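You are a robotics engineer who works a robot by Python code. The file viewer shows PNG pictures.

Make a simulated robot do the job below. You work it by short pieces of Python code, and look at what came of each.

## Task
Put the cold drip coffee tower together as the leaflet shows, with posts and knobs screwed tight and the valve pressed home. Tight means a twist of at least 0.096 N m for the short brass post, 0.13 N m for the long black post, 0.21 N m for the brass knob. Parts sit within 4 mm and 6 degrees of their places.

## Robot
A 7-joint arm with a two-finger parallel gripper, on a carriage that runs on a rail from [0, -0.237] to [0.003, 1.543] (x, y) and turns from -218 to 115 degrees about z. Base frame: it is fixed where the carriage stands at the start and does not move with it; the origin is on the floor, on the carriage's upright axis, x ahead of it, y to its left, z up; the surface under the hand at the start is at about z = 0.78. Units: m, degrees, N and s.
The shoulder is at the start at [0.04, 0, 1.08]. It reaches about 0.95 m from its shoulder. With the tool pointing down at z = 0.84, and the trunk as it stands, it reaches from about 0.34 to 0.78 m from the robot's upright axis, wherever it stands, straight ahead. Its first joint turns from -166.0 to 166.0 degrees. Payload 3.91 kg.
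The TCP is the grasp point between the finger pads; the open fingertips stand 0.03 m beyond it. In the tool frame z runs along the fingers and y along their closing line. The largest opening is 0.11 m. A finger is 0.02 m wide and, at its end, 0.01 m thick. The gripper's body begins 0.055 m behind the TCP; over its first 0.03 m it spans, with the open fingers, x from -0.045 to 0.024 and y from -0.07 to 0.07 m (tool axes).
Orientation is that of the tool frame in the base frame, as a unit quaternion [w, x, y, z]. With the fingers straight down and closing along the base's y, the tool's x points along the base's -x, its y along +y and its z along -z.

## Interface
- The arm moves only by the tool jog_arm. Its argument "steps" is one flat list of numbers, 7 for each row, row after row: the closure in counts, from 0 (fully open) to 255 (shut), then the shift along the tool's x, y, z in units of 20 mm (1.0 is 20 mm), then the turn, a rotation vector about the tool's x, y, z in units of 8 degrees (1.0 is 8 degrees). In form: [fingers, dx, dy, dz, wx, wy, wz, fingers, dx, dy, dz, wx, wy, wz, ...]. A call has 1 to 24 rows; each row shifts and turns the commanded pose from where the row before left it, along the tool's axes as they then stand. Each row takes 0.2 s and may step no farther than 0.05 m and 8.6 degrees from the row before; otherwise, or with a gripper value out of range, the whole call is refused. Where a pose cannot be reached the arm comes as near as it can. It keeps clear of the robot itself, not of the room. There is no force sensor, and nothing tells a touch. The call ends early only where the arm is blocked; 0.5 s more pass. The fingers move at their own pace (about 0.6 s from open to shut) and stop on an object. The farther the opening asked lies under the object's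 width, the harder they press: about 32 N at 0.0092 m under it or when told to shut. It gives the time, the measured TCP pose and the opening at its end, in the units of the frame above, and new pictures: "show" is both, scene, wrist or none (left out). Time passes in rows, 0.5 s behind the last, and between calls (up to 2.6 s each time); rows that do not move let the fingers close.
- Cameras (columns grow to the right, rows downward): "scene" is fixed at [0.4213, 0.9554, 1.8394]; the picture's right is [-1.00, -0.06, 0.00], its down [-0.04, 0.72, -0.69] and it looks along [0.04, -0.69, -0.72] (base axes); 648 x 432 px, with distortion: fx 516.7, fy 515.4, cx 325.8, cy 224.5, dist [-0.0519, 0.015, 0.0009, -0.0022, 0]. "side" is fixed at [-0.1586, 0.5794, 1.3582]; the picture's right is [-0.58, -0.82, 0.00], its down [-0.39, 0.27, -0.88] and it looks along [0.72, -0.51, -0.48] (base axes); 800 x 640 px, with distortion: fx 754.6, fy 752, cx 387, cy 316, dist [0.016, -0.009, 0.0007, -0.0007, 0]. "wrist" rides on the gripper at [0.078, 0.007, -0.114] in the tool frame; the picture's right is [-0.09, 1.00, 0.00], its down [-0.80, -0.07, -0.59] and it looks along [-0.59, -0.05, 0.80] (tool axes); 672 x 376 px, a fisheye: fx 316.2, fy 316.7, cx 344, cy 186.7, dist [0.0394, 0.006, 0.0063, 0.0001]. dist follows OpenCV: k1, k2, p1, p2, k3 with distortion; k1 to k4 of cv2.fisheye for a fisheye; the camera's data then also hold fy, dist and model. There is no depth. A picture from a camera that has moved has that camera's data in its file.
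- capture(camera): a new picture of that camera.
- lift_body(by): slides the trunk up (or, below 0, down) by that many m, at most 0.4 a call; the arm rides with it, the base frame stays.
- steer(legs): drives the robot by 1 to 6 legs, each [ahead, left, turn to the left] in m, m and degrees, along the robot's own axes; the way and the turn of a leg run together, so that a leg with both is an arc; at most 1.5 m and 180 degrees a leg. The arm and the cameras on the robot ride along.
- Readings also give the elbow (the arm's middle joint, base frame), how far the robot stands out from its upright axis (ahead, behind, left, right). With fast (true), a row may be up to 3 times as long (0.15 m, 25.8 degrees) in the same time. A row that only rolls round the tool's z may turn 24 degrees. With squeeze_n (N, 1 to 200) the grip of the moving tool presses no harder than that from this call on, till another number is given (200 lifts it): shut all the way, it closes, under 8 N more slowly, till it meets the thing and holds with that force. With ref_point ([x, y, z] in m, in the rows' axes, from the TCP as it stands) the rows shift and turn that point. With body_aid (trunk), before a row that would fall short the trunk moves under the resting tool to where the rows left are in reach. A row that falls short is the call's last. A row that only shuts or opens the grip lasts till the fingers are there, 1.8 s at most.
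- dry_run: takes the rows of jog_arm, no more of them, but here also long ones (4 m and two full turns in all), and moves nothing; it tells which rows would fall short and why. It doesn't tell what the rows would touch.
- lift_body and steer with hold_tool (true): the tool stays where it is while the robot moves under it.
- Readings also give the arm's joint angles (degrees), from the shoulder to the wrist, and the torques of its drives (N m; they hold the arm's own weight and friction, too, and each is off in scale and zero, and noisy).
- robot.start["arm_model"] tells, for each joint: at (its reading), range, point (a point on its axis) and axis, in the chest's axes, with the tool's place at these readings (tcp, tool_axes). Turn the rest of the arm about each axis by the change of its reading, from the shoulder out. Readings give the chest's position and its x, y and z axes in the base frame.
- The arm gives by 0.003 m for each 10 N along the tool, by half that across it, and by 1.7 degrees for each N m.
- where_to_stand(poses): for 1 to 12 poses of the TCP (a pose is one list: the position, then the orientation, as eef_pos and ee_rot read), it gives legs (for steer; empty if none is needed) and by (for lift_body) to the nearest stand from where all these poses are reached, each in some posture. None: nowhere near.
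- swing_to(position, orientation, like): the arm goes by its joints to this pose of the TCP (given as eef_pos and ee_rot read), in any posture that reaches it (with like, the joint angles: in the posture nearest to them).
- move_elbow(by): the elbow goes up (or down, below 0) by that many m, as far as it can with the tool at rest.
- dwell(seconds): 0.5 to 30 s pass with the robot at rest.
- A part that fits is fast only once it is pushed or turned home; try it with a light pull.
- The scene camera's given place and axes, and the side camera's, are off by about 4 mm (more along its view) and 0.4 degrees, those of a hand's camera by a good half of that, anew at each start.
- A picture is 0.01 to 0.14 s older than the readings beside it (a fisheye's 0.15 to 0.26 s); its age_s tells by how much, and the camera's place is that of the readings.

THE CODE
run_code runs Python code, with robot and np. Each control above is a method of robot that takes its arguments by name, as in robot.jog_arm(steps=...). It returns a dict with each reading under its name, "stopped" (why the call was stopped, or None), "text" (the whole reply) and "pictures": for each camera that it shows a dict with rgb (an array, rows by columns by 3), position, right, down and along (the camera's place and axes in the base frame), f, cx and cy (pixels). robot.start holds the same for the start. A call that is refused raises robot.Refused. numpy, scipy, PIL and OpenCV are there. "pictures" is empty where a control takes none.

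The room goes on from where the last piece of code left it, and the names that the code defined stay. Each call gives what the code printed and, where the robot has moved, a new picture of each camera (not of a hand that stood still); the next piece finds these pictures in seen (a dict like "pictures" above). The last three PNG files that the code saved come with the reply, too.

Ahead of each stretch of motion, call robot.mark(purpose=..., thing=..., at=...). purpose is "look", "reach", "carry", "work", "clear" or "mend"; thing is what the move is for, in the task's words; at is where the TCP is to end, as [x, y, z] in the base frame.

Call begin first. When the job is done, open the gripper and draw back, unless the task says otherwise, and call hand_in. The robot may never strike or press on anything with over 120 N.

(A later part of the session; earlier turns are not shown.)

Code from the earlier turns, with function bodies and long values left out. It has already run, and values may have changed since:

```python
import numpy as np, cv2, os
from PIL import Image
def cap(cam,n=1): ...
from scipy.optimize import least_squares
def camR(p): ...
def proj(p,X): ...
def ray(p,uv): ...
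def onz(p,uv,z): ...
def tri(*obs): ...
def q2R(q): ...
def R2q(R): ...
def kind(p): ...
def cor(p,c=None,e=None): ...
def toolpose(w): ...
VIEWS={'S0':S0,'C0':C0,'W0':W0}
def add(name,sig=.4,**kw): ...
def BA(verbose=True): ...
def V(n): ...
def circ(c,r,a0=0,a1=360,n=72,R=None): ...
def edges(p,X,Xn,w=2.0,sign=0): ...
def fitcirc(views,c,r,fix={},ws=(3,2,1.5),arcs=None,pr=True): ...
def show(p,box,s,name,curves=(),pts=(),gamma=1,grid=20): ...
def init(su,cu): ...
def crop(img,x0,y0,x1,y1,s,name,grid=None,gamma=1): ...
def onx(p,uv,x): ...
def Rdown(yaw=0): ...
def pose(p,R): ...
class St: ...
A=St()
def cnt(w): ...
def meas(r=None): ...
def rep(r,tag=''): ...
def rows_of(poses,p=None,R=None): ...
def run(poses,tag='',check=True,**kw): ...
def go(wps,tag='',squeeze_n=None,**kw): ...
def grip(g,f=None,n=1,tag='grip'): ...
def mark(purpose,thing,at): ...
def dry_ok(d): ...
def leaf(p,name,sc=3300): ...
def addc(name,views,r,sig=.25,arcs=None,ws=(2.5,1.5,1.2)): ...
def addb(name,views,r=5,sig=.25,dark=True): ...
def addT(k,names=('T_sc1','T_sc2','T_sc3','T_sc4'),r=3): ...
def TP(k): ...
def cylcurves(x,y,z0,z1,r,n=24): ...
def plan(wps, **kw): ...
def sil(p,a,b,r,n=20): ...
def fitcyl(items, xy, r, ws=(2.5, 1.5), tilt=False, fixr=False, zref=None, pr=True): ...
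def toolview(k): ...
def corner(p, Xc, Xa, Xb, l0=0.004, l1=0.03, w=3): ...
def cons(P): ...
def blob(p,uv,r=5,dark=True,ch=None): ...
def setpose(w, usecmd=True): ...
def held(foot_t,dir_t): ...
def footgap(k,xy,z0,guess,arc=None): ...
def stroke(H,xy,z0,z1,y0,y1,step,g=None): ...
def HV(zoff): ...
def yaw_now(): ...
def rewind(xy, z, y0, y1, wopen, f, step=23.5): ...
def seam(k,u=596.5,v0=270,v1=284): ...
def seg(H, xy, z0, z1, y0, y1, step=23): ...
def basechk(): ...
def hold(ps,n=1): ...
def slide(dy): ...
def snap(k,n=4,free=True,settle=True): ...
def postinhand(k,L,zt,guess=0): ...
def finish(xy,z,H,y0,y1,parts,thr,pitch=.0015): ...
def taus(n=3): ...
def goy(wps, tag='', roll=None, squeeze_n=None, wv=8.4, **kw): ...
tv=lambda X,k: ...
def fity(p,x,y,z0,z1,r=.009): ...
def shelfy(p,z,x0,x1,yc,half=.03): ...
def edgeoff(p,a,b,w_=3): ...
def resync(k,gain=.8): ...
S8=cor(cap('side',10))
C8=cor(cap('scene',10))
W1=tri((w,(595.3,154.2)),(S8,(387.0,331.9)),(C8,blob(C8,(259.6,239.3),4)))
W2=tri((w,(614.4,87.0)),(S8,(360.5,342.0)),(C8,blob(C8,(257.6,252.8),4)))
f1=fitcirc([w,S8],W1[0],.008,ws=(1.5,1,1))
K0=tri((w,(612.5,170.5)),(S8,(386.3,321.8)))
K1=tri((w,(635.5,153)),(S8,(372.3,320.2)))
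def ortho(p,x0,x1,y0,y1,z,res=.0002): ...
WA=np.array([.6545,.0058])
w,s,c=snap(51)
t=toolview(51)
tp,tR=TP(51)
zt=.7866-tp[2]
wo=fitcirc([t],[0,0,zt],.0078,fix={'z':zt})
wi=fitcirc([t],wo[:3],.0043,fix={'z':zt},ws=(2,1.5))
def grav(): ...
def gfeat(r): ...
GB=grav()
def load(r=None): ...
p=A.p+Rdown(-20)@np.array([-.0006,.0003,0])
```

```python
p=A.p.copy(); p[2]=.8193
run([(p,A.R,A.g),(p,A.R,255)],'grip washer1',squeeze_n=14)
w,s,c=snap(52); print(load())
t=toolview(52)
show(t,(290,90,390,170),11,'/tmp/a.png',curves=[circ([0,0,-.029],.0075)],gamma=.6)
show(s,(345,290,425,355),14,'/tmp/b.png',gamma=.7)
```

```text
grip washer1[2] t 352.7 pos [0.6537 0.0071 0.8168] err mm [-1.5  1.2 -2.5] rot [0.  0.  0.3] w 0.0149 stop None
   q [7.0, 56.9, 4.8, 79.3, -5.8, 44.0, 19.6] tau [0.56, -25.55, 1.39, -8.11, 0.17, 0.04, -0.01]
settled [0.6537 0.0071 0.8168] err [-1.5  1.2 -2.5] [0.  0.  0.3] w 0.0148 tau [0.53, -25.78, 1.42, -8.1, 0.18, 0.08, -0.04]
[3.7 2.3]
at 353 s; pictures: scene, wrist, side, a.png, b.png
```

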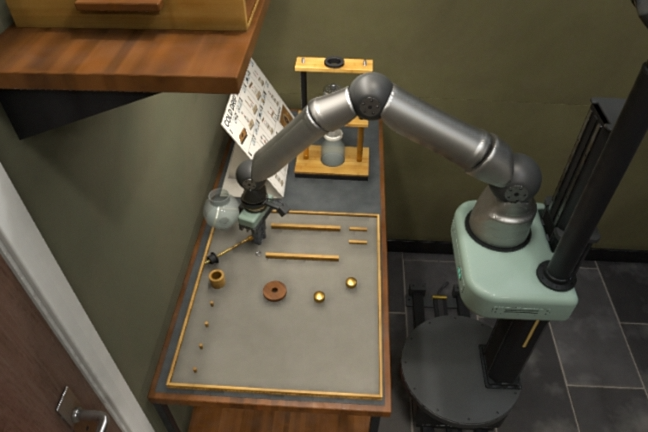

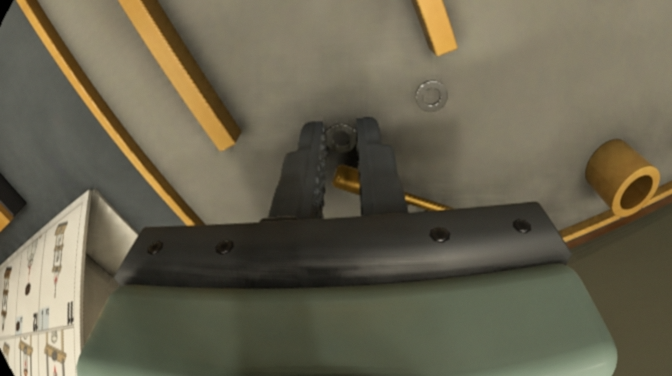

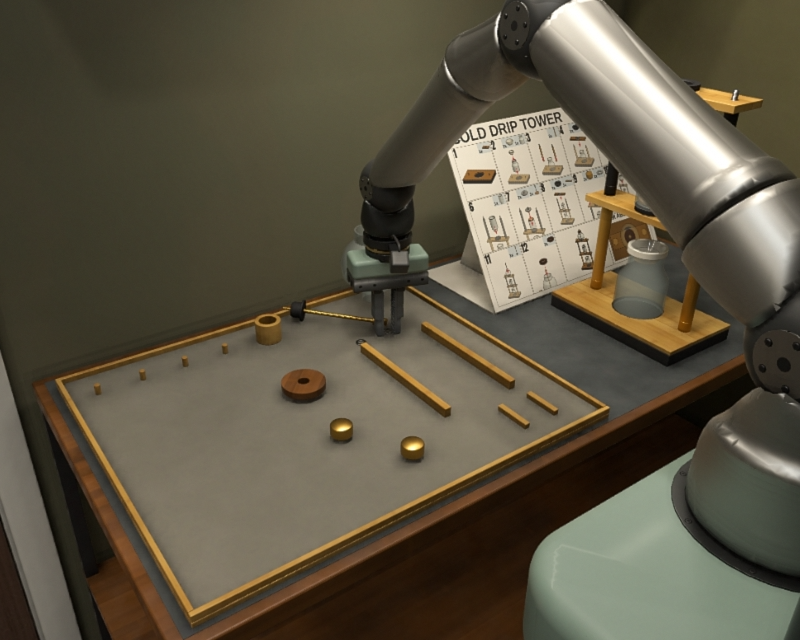

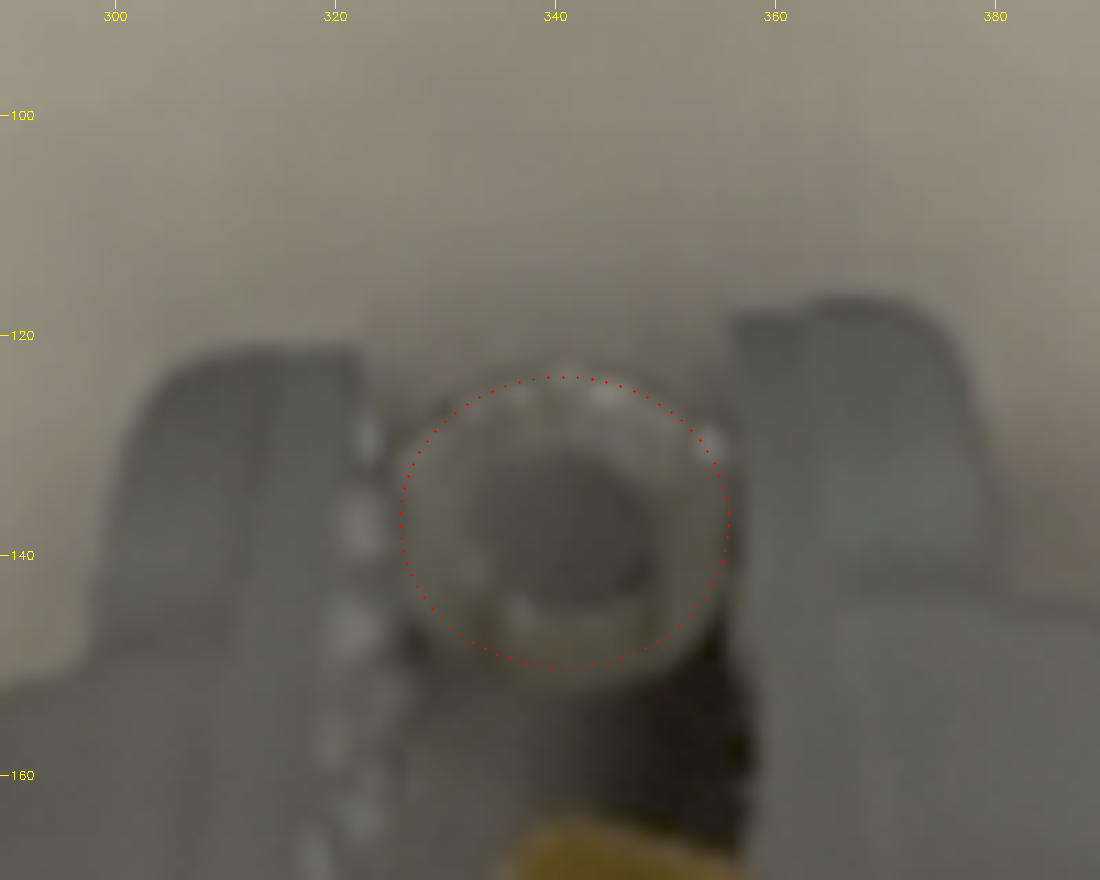

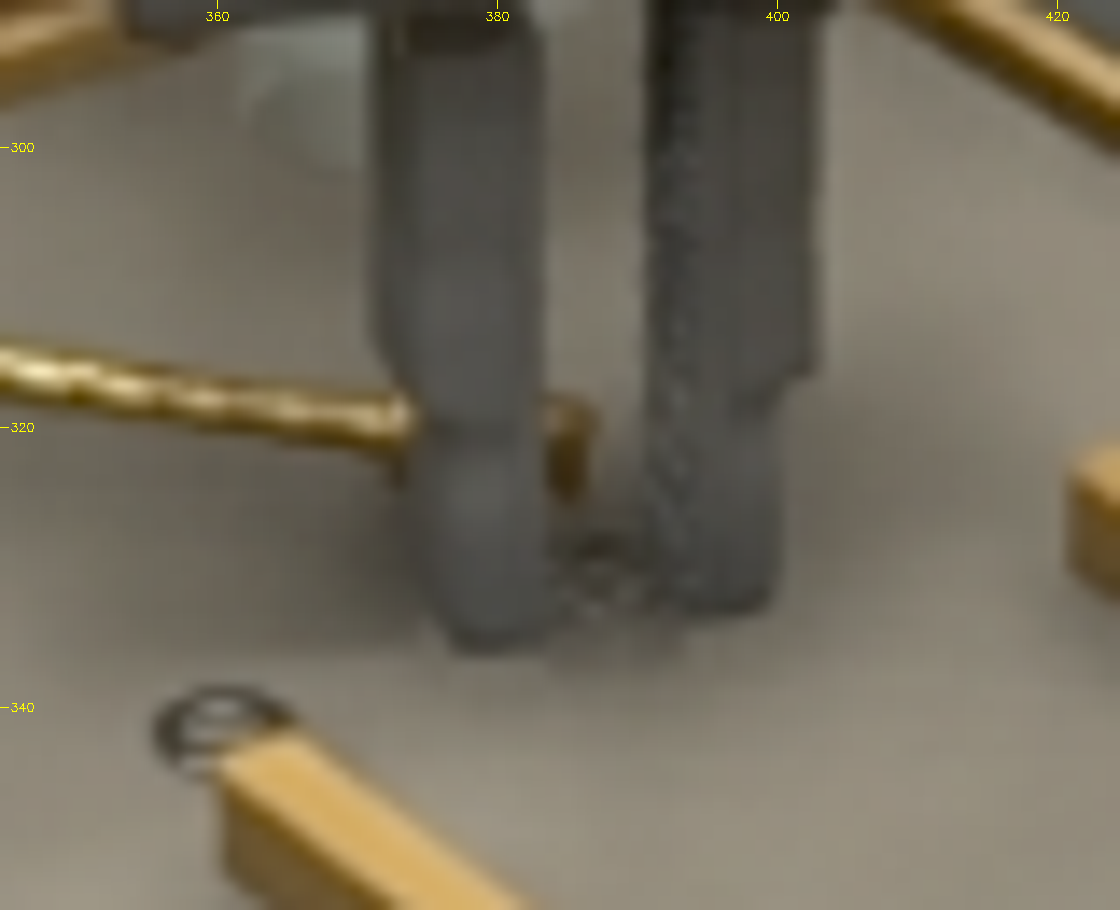

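```python
FS=np.array([.5552,-.3412]); NS=np.array([.3857,-.3392])
off=np.array([.0008,-.001,.0022])   # commanded minus measured lately
A.p=A.p-off*[.5,.5,.8]
p=A.p.copy()
mark('carry','washer',[*FS,1.17])
goy([([p[0],p[1],.87],-20,None),([.57,-.22,1.19],-45,None),([*FS,1.212],-52,None),([*FS,1.188],-52,None)],'carry washer1',blend=.035,vend=.008)
w,s,c=snap(53); print(load())
t=toolview(53)
show(t,(290,80,390,170),10,'/tmp/a.png',curves=[circ([0,0,-.029],.0075)],gamma=.6)
show(w,(290,80,390,170),10,'/tmp/b.png',curves=[circ([*FS,1.152],.0028),circ([*FS,1.139],.0046)],gamma=.6)
show(s,(600,35,660,90),16,'/tmp/c.png',gamma=.7)
```

```text
carry washer1[18] t 357.2 pos [ 0.5565 -0.3415  1.1881] err mm [ 1.3 -0.3  0.1] rot [-0.1   0.05  0.15] w 0.0148 stop None
   q [35.1, 43.8, -5.1, 41.9, 3.4, 94.2, 13.3] tau [0.78, -26.93, 0.49, -11.15, 0.2, 0.03, -0.04]
settled [ 0.5566 -0.3415  1.1881] err [ 1.4 -0.3  0.1] [-0.1   0.05  0.15] w 0.0148 tau [0.5, -26.33, 0.5, -11.7, 0.2, 0.15, -0.02]
[ 1.8 -0.2]
at 358 s; pictures: scene, wrist, side, a.png, b.png, c.png
```

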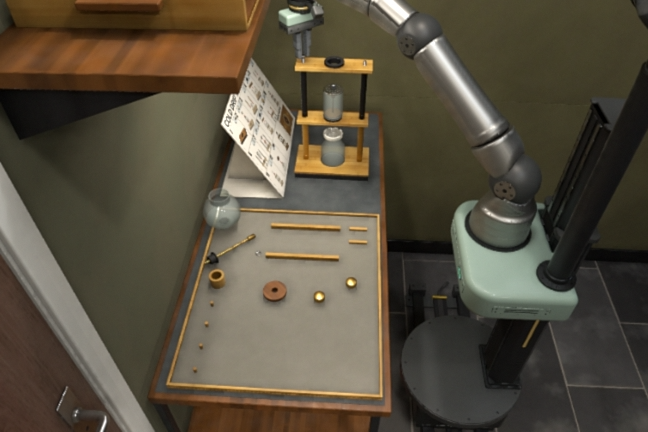

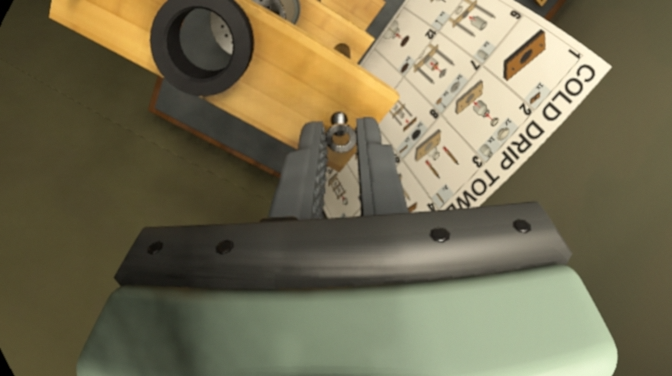

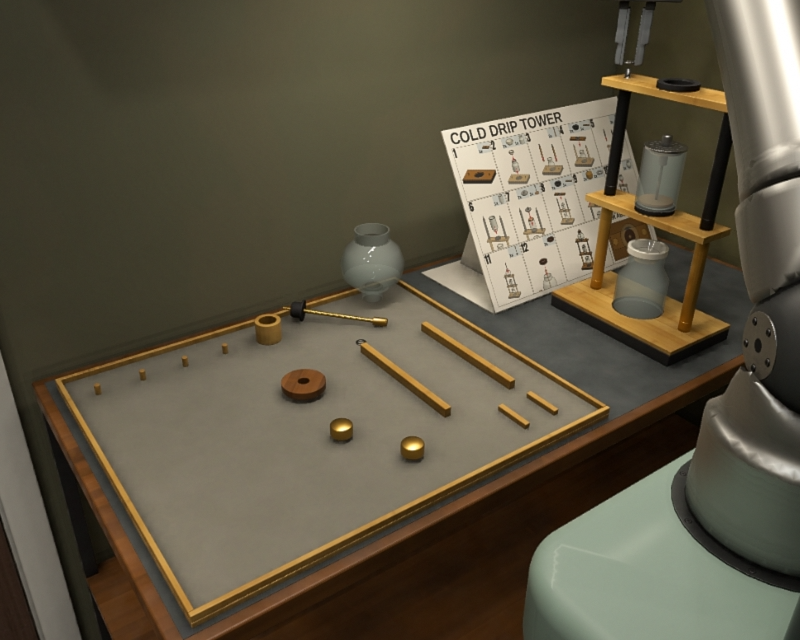

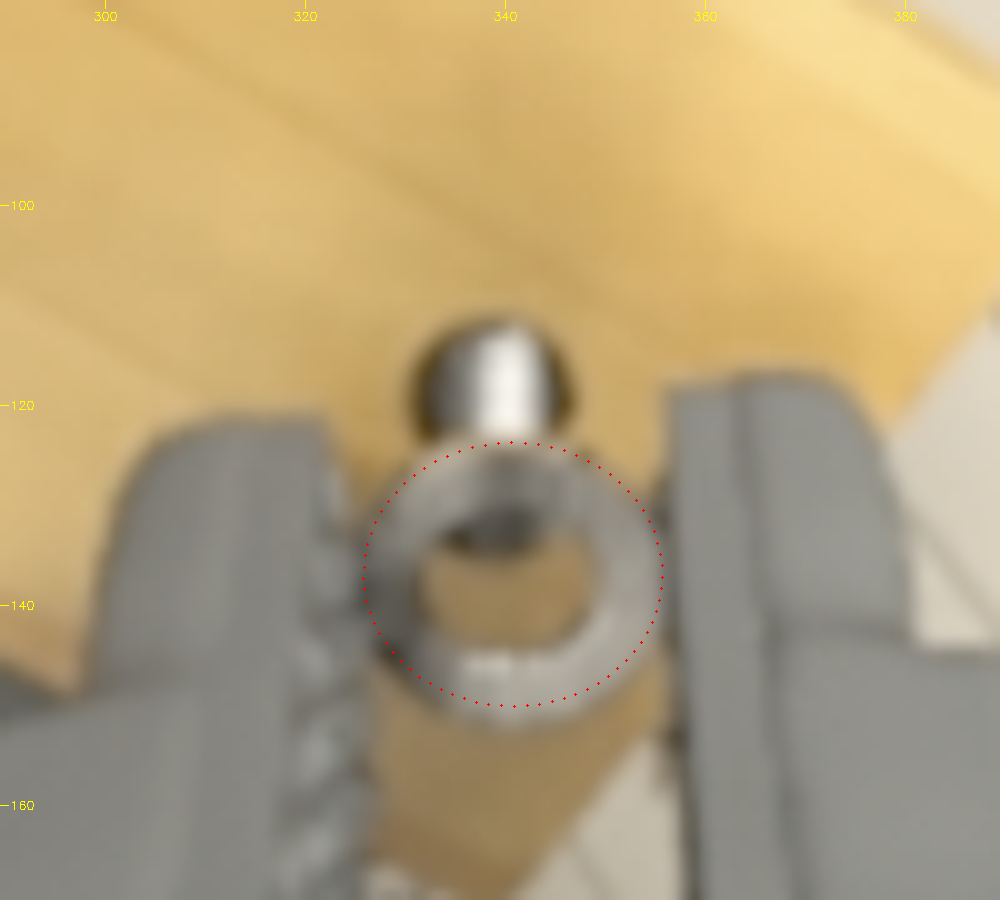

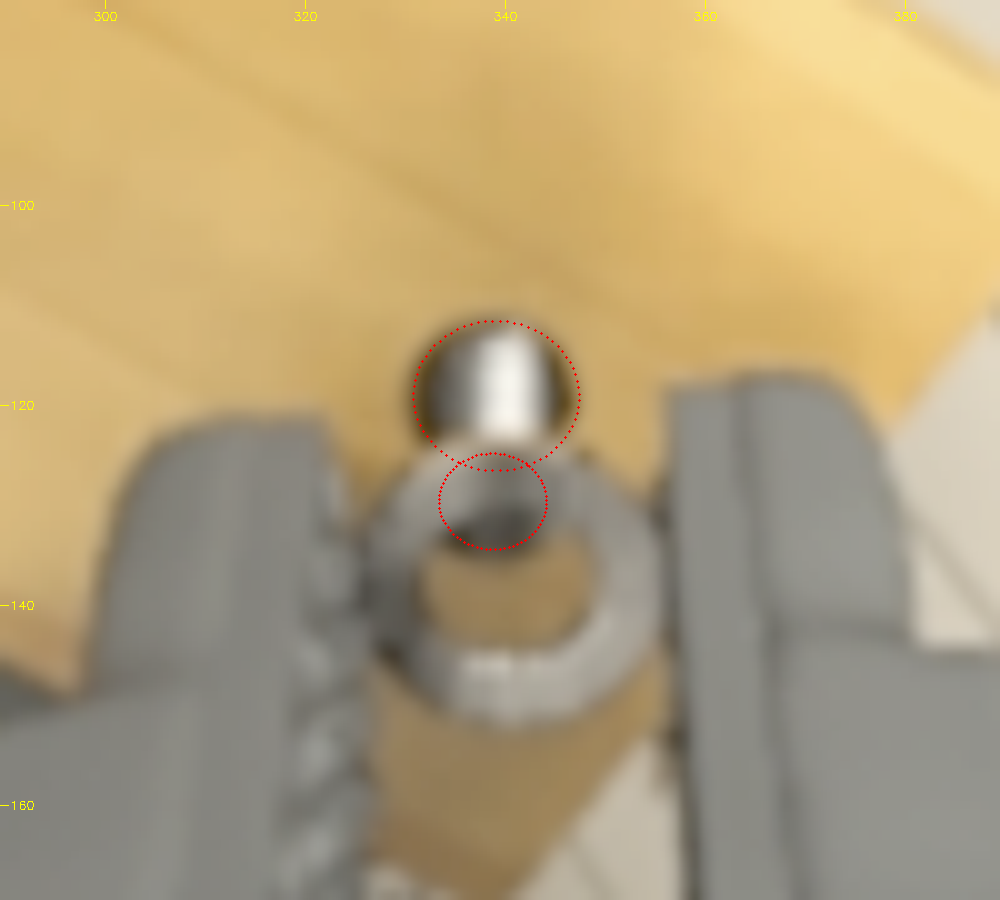

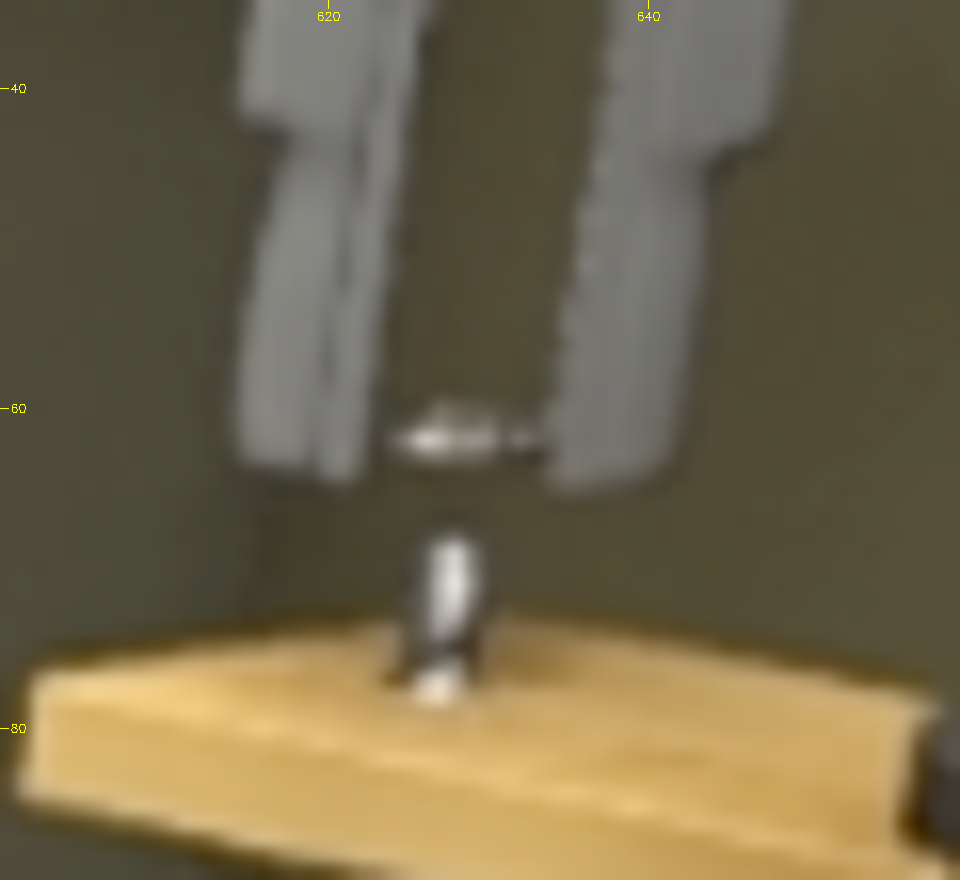

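```python
w=V('W53'); s=V('S53'); t=toolview(53)
wi=fitcirc([t],[0.0003,0,-.028],.0045,fix={'z':-.028},ws=(2,1.5)); wo=fitcirc([t],[0.0003,0,-.028],.008,fix={'z':-.028},ws=(2,1.5))
WW=tv((wi[:3]+wo[:3])/2,53); print('washer',WW, proj(s,WW), 'tri',tri((w,proj(w,WW)[0]),(s,(628.4,61.6))))
ho=fitcirc([w],[*FS,1.139],.0046,fix={'z':1.139,'r':.0046},arcs=[(40,220)],ws=(2,1.5))
print('stud top',onz(w,(339,130.3),1.152),proj(s,[*FS,1.152]),proj(s,[*FS,1.139]))
r2=fitcirc([w],[.47,-.34,1.147],.0279,fix={'r':.0279},arcs=[(-120,100)])
```

```text
[-0.0003  0.0002 -0.028   0.0044] n 72 med 0.22
[-0.0003 -0.0003 -0.028   0.0078] n 68 med 0.37
washer [ 0.5562 -0.3409  1.1603] [[628.5501  61.9731]] tri (array([ 0.5562, -0.3406,  1.1608]), [array([ 0.2, -0. ]), array([ 0.1, -0. ])])
[ 0.5549 -0.3411  1.139   0.0046] n 53 med 0.07
stud top [ 0.5555 -0.3414  1.152 ] [[628.3572  68.1231]] [[626.9214  77.5581]]
[ 0.47   -0.3396  1.1469  0.0279] n 60 med 0.13
at 358 s; pictures: none, as the robot has not moved
```

```python
p=A.p+[-.001,-.0003,0]
goy([([p[0],p[1],1.1845],-52,None),([p[0],p[1],1.1695],-52,None)],'seat washer1',v=.006,acc=.003,vend=.003,blend=.001)
w,s,c=snap(54); print(load())
show(w,(290,80,390,170),10,'/tmp/b.png',gamma=.6)
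show(s,(600,45,660,100),16,'/tmp/c.png',gamma=.7)
```

```text
seat washer1[5] t 358.9 pos [ 0.5555 -0.3409  1.1703] err mm [1.3 0.6 0.8] rot [-0.1   0.05  0.15] w 0.0146 stop None
   q [35.0, 43.0, -5.1, 46.2, 3.4, 90.8, 13.2] tau [0.66, -25.16, 0.72, -10.3, 0.25, 0.11, -0.07]
settled [ 0.5555 -0.3409  1.1703] err [1.3 0.6 0.8] [-0.1   0.05  0.15] w 0.0146 tau [0.49, -24.22, 0.55, -10.95, 0.19, 0.18, -0.02]
[4.8 2.1]
at 359 s; pictures: scene, wrist, side, b.png, c.png
```

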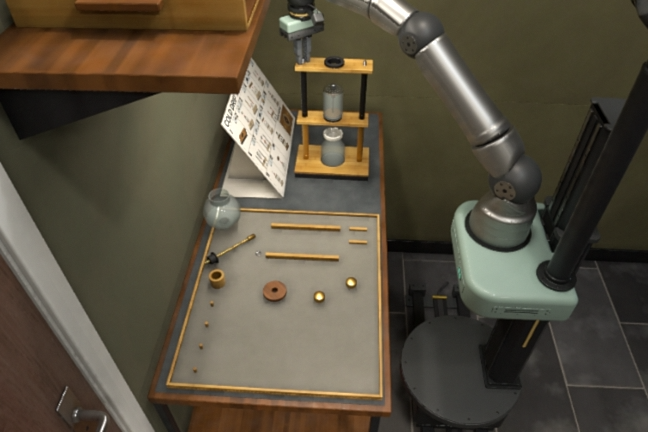

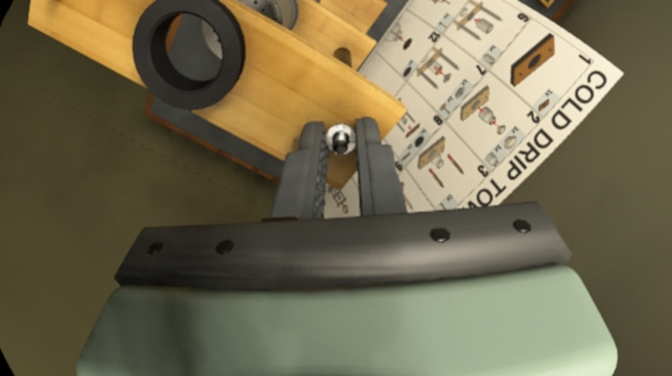

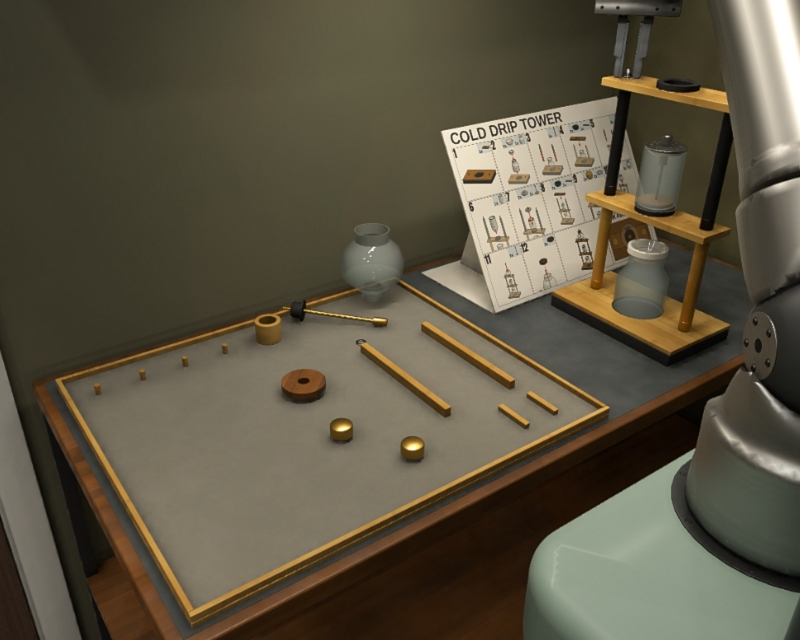

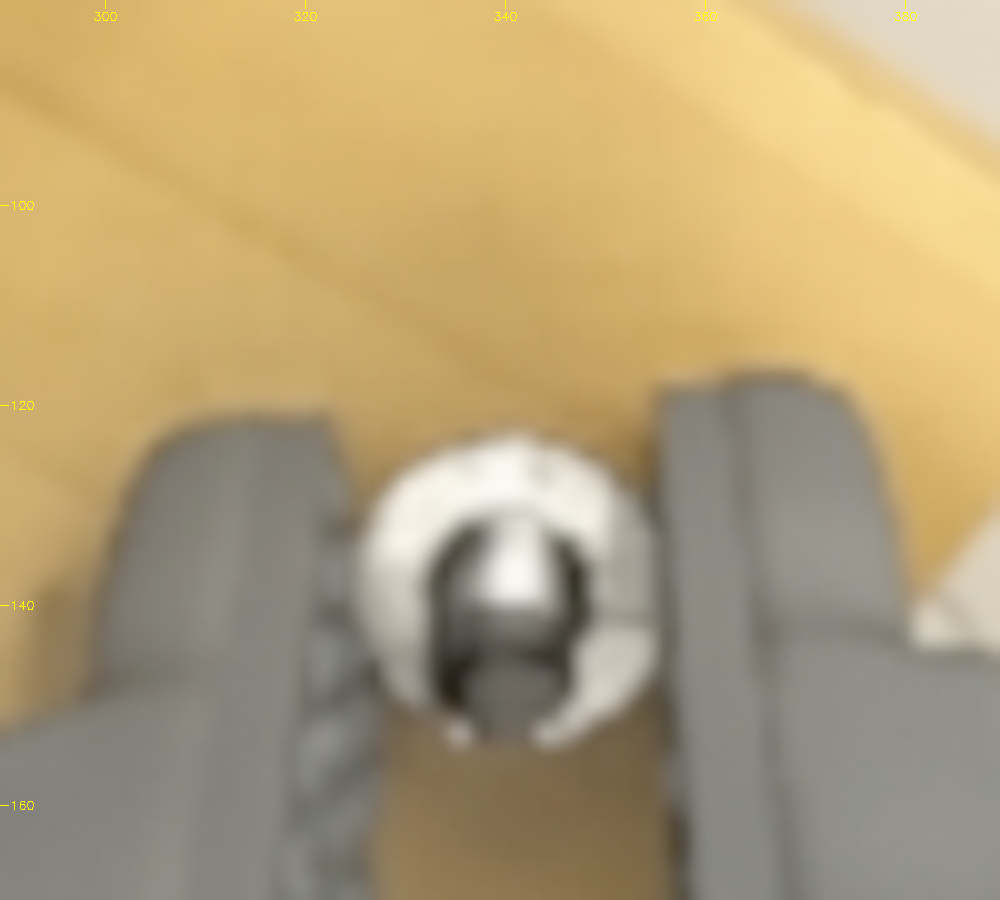

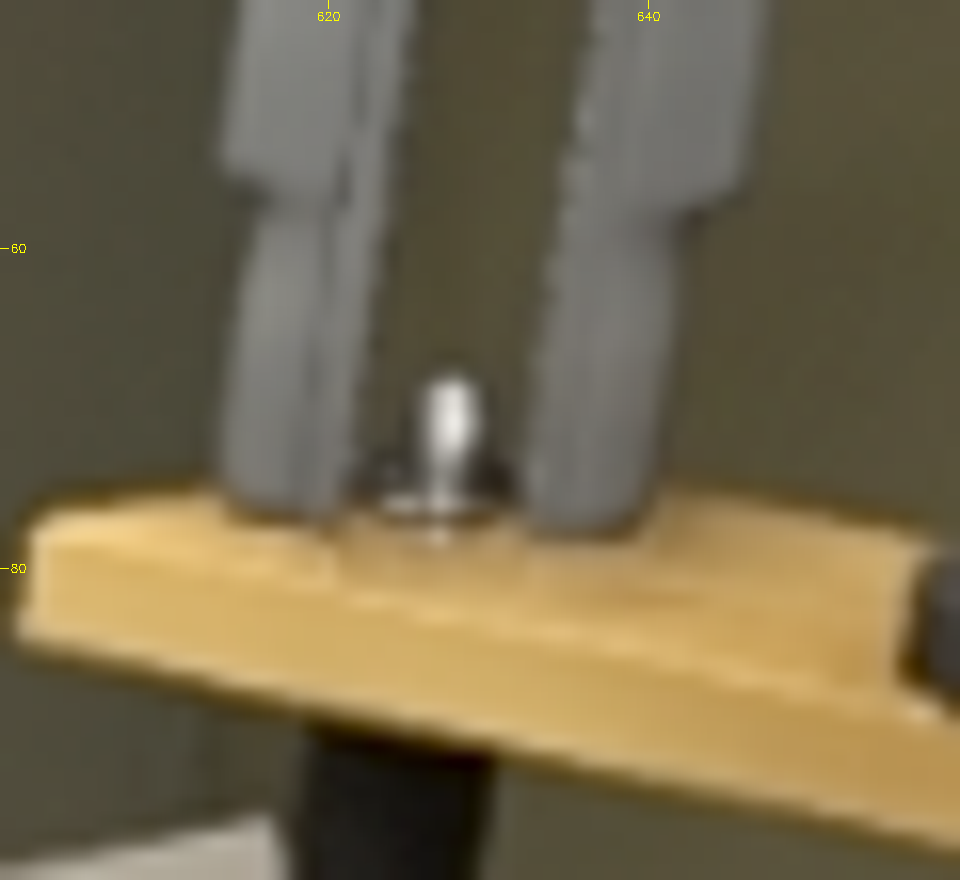

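```python
w=V('W52'); tp,_=TP(52)
f=fitcirc([w],onz(w,(432,95),tp[2]-.0288),.0078,fix={'z':tp[2]-.0288},ws=(2,1.5)); WB=f[:2]; print(WB,tp)
p=A.p.copy()
mark('clear','washer',[p[0],p[1],1.2])
grip(cnt(.028),14)
goy([([p[0],p[1],1.202],-52,None),([.565,-.275,1.2],-48,None)],'leave washer1',blend=.02,vend=.03)
mark('reach','washer',[*WB,.8175])
goy([([.635,.045,.93],-15,None),([*WB,.87],-15,None),([*WB,.8182],-15,None)],'to washer2',blend=.03,acc=.03,vend=.006)
w,s,c=snap(55); print(load())
t=toolview(55); tp,tR=TP(55); print(tp)
wo=fitcirc([t],[0,0,-.029],.0078,fix={'z':-.029})
show(t,(270,60,410,180),8,'/tmp/a.png',curves=[circ(wo[:3],wo[3])],gamma=.7)
show(s,(325,300,405,365),14,'/tmp/b.png',gamma=.7)
show(s,(600,45,660,100),16,'/tmp/c.png',gamma=.7)
```

```text
[0.6519 0.0553 0.7896 0.0081] n 69 med 0.19
[0.6519 0.0553] [0.6542 0.0064 0.8184]
grip[1] t 360.0 pos [ 0.5552 -0.3408  1.1703] err mm [1.  0.7 0.8] rot [-0.05  0.15  0.15] w 0.0285 stop None
   q [35.0, 43.0, -5.1, 46.3, 3.4, 90.7, 13.1] tau [0.58, -24.17, 0.61, -10.54, 0.24, 0.16, -0.01]
leave washer1[4] t 361.3 pos [ 0.5656 -0.2749  1.1995] err mm [ 0.6  0.1 -0.5] rot [-0.15 -0.06  0.35] w 0.0282 stop None
   q [31.0, 36.7, -1.3, 52.3, 0.6, 90.8, 15.6] tau [0.79, -24.43, 0.92, -12.17, 0.28, 0.2, -0.03]
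to washer2[17] t 365.0 pos [0.6508 0.0565 0.8184] err mm [-1.1  1.2  0.2] rot [-0.23  0.03  0.07] w 0.0282 stop None
   q [2.8, 56.3, 5.6, 80.5, -6.9, 43.5, 20.1] tau [0.85, -27.52, 1.7, -8.84, 0.23, 0.05, -0.04]
settled [0.6508 0.0565 0.8182] err [-1.1  1.2  0. ] [-0.23  0.03  0.07] w 0.0282 tau [0.53, -27.35, 1.43, -8.88, 0.17, 0.12, 0.0]
[ 0.5 -0.4]
[0.6514 0.0559 0.8182]
[ 0.0005 -0.0001 -0.029   0.0076] n 51 med 0.28
at 366 s; pictures: scene, wrist, side, a.png, b.png, c.png
```

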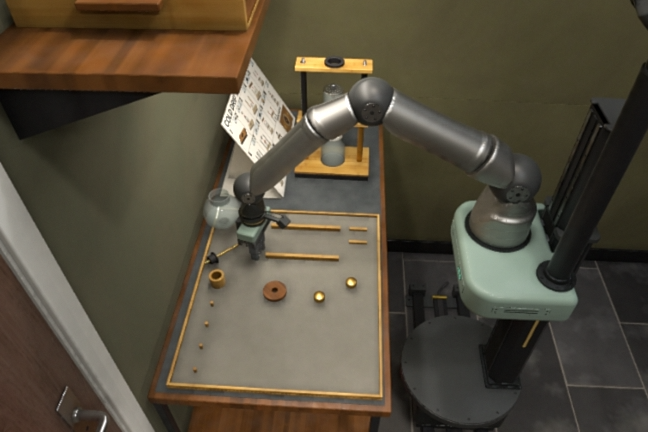

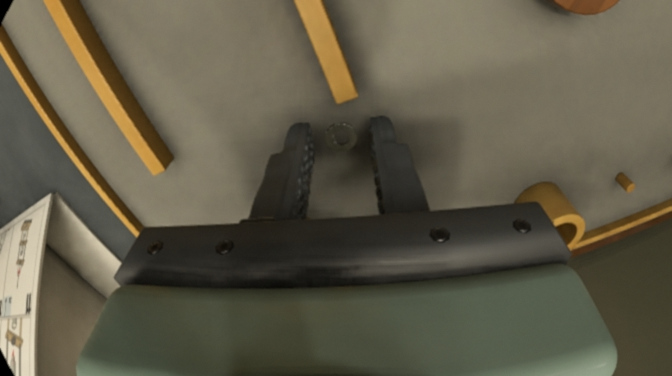

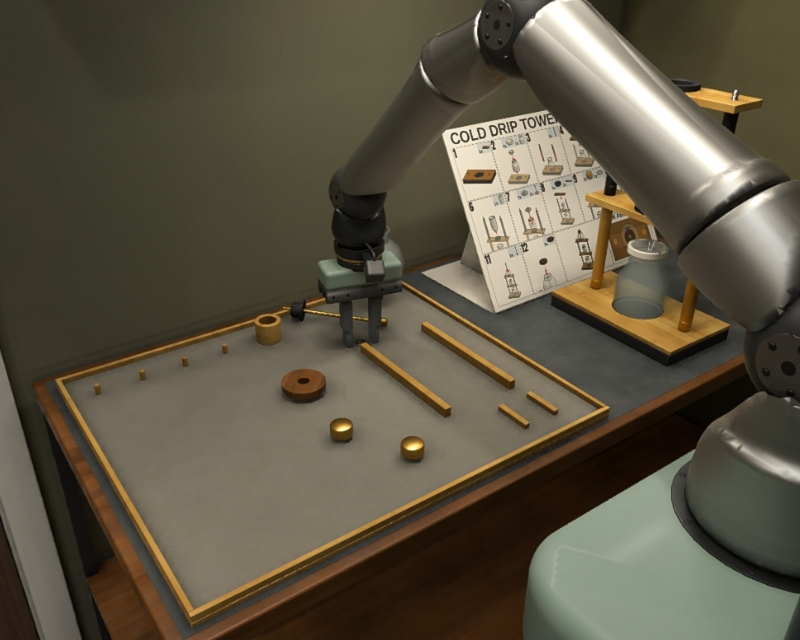

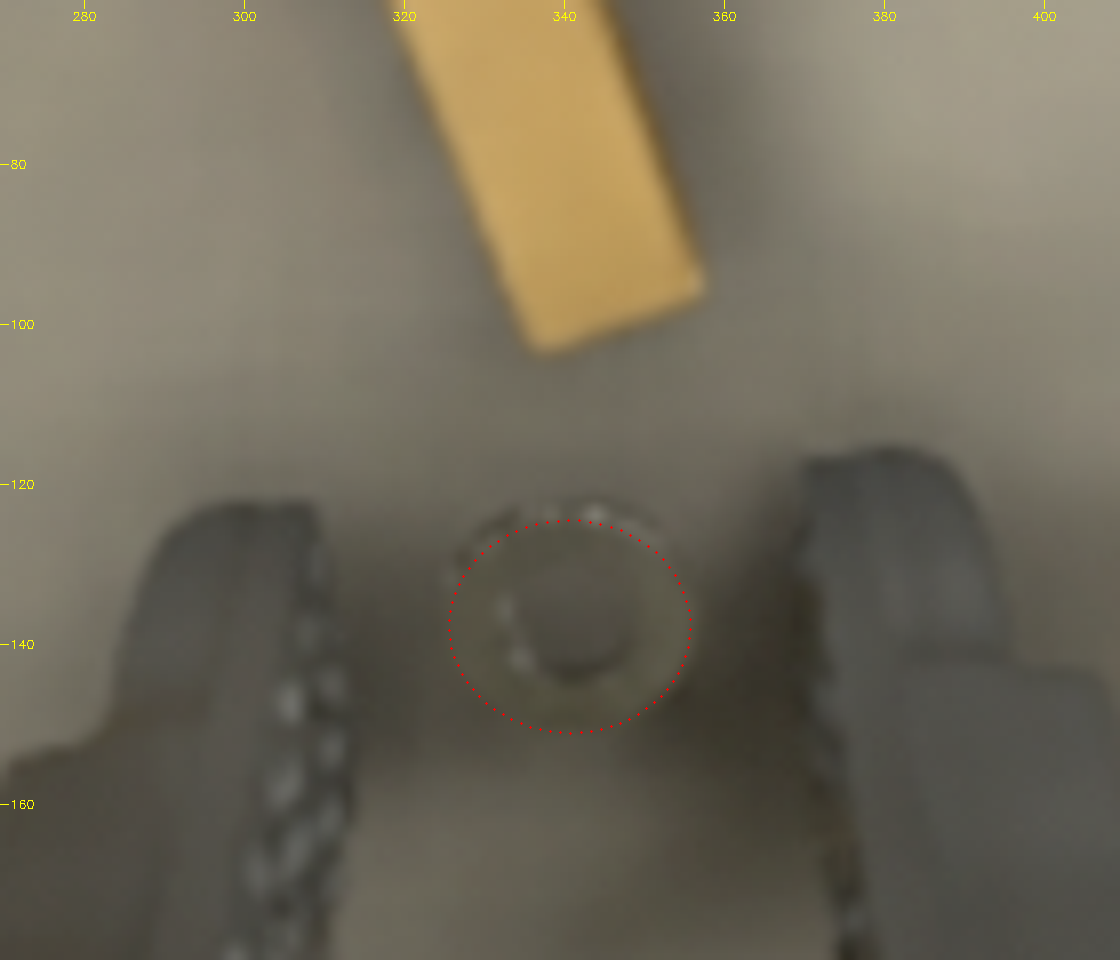

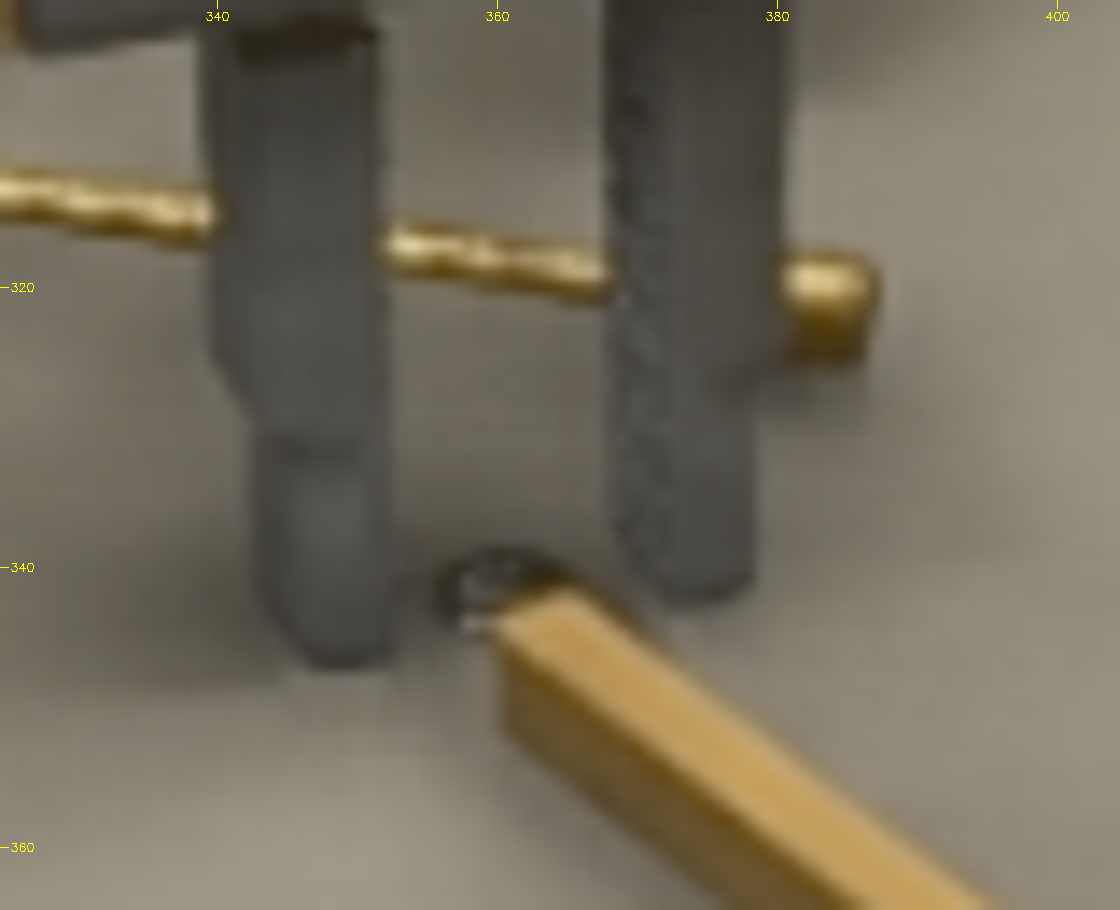

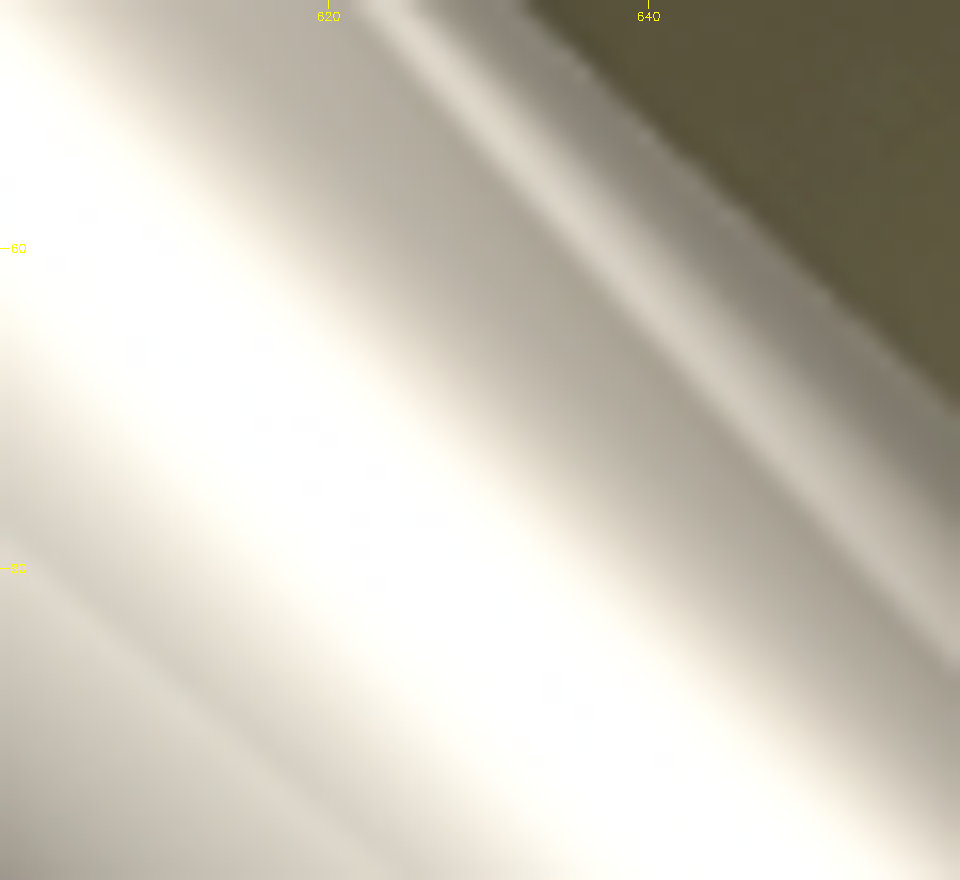

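```python
p=A.p+[0,0,-.0006]
run([(p,A.R,A.g),(p,A.R,255)],'grip washer2',squeeze_n=14); print(load())
assert .013<A.r['width']<.017
mark('carry','washer',[*NS,1.17])
goy([([p[0],p[1],.87],-15,None),([.43,-.22,1.19],-50,None),([*NS,1.212],-59,None),([*NS,1.188],-59,None)],'carry washer2',blend=.035,vend=.008)
w,s,c=snap(56); print(load())
t=toolview(56)
wi=fitcirc([t],[0.0003,0,-.028],.0045,fix={'z':-.028},ws=(2,1.5)); wo=fitcirc([t],[0.0003,0,-.028],.008,fix={'z':-.028},ws=(2,1.5))
WW=tv((wi[:3]+wo[:3])/2,56); print('washer',WW, proj(s,WW))
ho=fitcirc([w],[*NS,1.139],.0046,fix={'z':1.139,'r':.0046},arcs=[(35,215)],ws=(2,1.5))
show(w,(290,80,390,170),10,'/tmp/b.png',curves=[circ([*ho[:2],1.152],.0028),circ(ho[:3],.0046),circ(WW,.0045)],gamma=.6)
show(s,(595,45,775,110),6,'/tmp/c.png',gamma=.7)
```

```text
grip washer2[2] t 366.8 pos [0.6509 0.0568 0.8182] err mm [-1.   1.5  0.6] rot [ 0.11 -0.01  0.07] w 0.0142 stop None
   q [3.0, 56.4, 5.7, 80.4, -6.8, 43.5, 20.0] tau [1.48, -25.54, 0.68, -8.33, -0.02, 0.06, -0.03]
[3.6 1.5]
carry washer2[20] t 371.1 pos [ 0.3873 -0.3391  1.1885] err mm [1.6 0.1 0.5] rot [-0.3   0.17  0.08] w 0.0142 stop None
   q [39.4, 19.4, -11.7, 82.2, 3.6, 78.6, 7.7] tau [0.07, -18.08, 0.38, -12.24, 0.27, 0.12, 0.01]
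settled [ 0.3877 -0.3389  1.1887] err [2.  0.3 0.7] [-0.3   0.17  0.08] w 0.0142 tau [0.56, -18.83, 0.28, -11.87, 0.2, 0.13, -0.02]
[0.1 0.5]
[-0.0004  0.0001 -0.028   0.0043] n 71 med 0.17
[-0.0004  0.0001 -0.028   0.0077] n 72 med 0.15
washer [ 0.3865 -0.3388  1.1603] [[737.0955  82.4844]]
[ 0.3847 -0.3402  1.139   0.0046] n 55 med 0.15
at 372 s; pictures: scene, wrist, side, b.png, c.png
```

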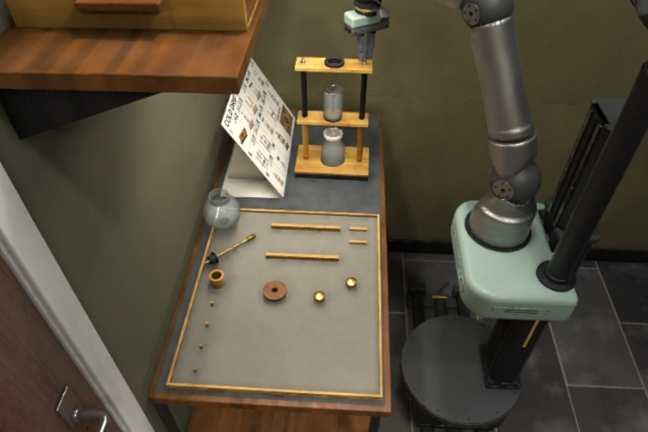

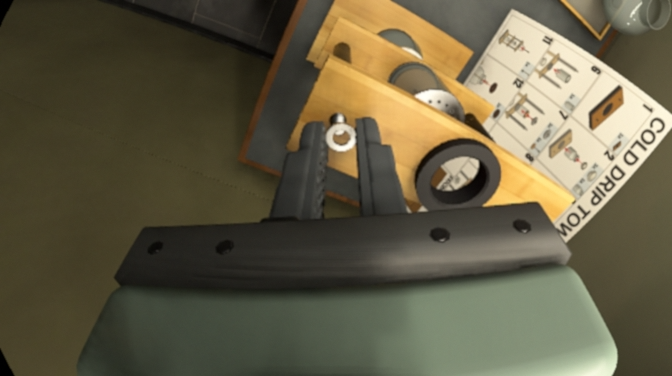

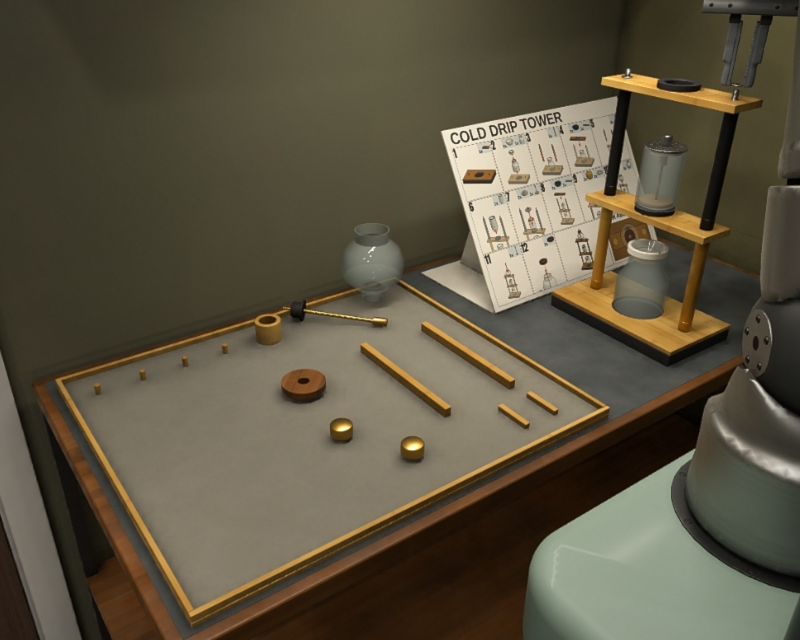

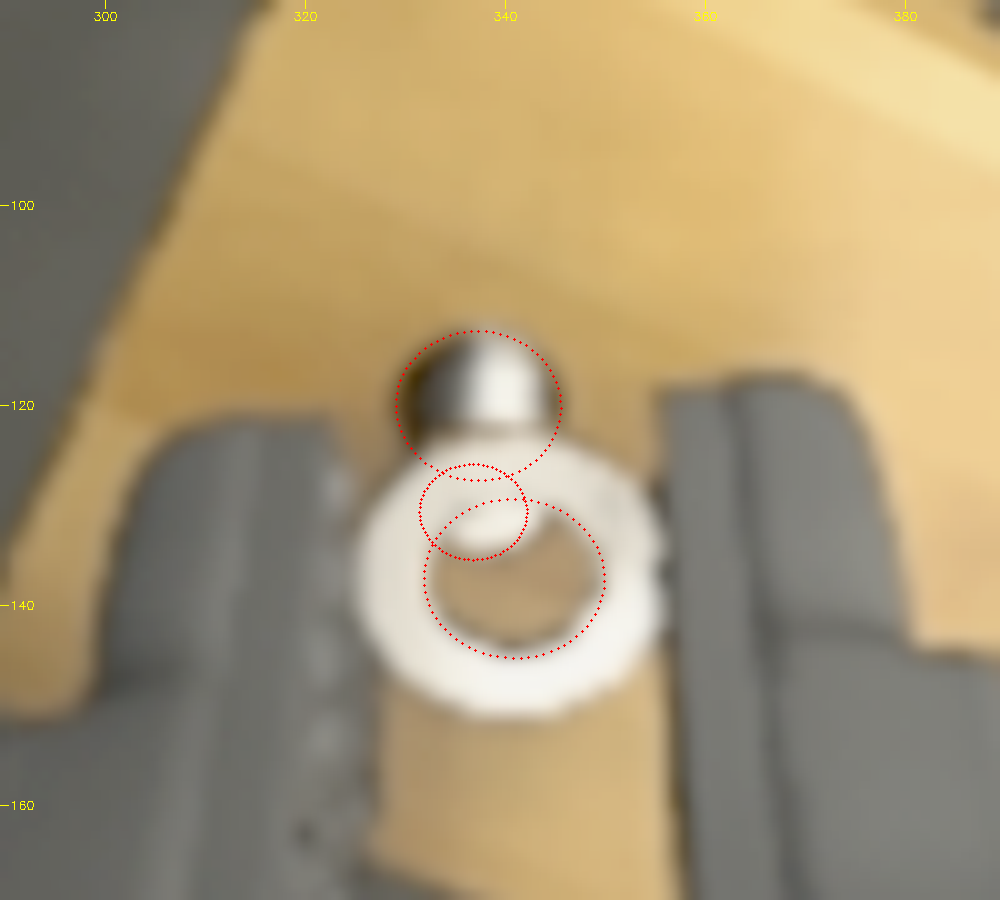

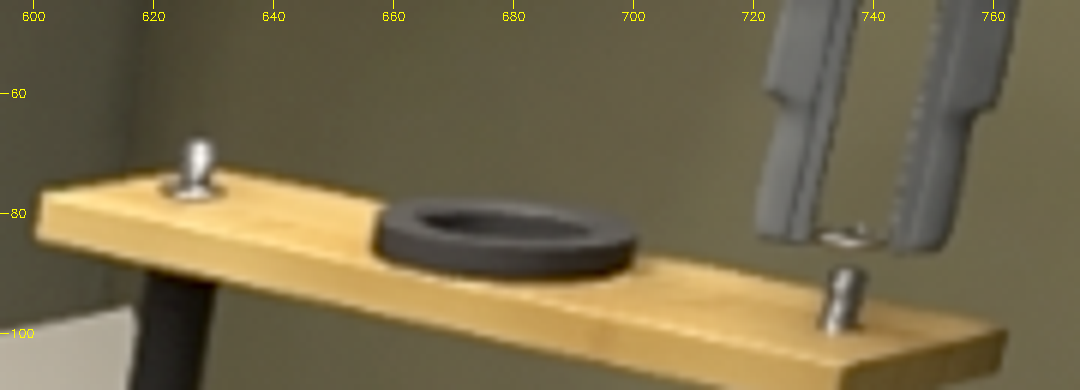

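```python
w=V('W56'); s=V('S56')
uvw=proj(w,WW)[0]
X=tri((w,uvw),(s,(736.3,83.6))); print(X)
for uv in [(338.3,129.8),(338,130.5)]: print(onz(w,uv,1.152))
print(proj(s,[*NS,1.152]),proj(s,[*NS,1.139]))
show(s,(715,70,760,105),22,'/tmp/c.png',gamma=.7,curves=[circ(X[0],.0078),circ([*NS,1.152],.0028)])
show(w,(320,105,360,145),22,'/tmp/b.png',gamma=1.5)
print(fitcirc([w],[.47,-.34,1.147],.0279,fix={'r':.0279},arcs=[(20,230)]))
```

```text
(array([ 0.3872, -0.3394,  1.1588]), [array([ 0.7, -0.1]), array([0.3, 0. ])])
[ 0.3852 -0.3394  1.152 ]
[ 0.3852 -0.3398  1.152 ]
[[736.3456  89.3469]] [[734.0129  99.8574]]
[ 0.4682 -0.3402  1.1483  0.0279] n 67 med 0.1
[ 0.4682 -0.3402  1.1483  0.0279]
at 372 s; pictures: c.png, b.png
```

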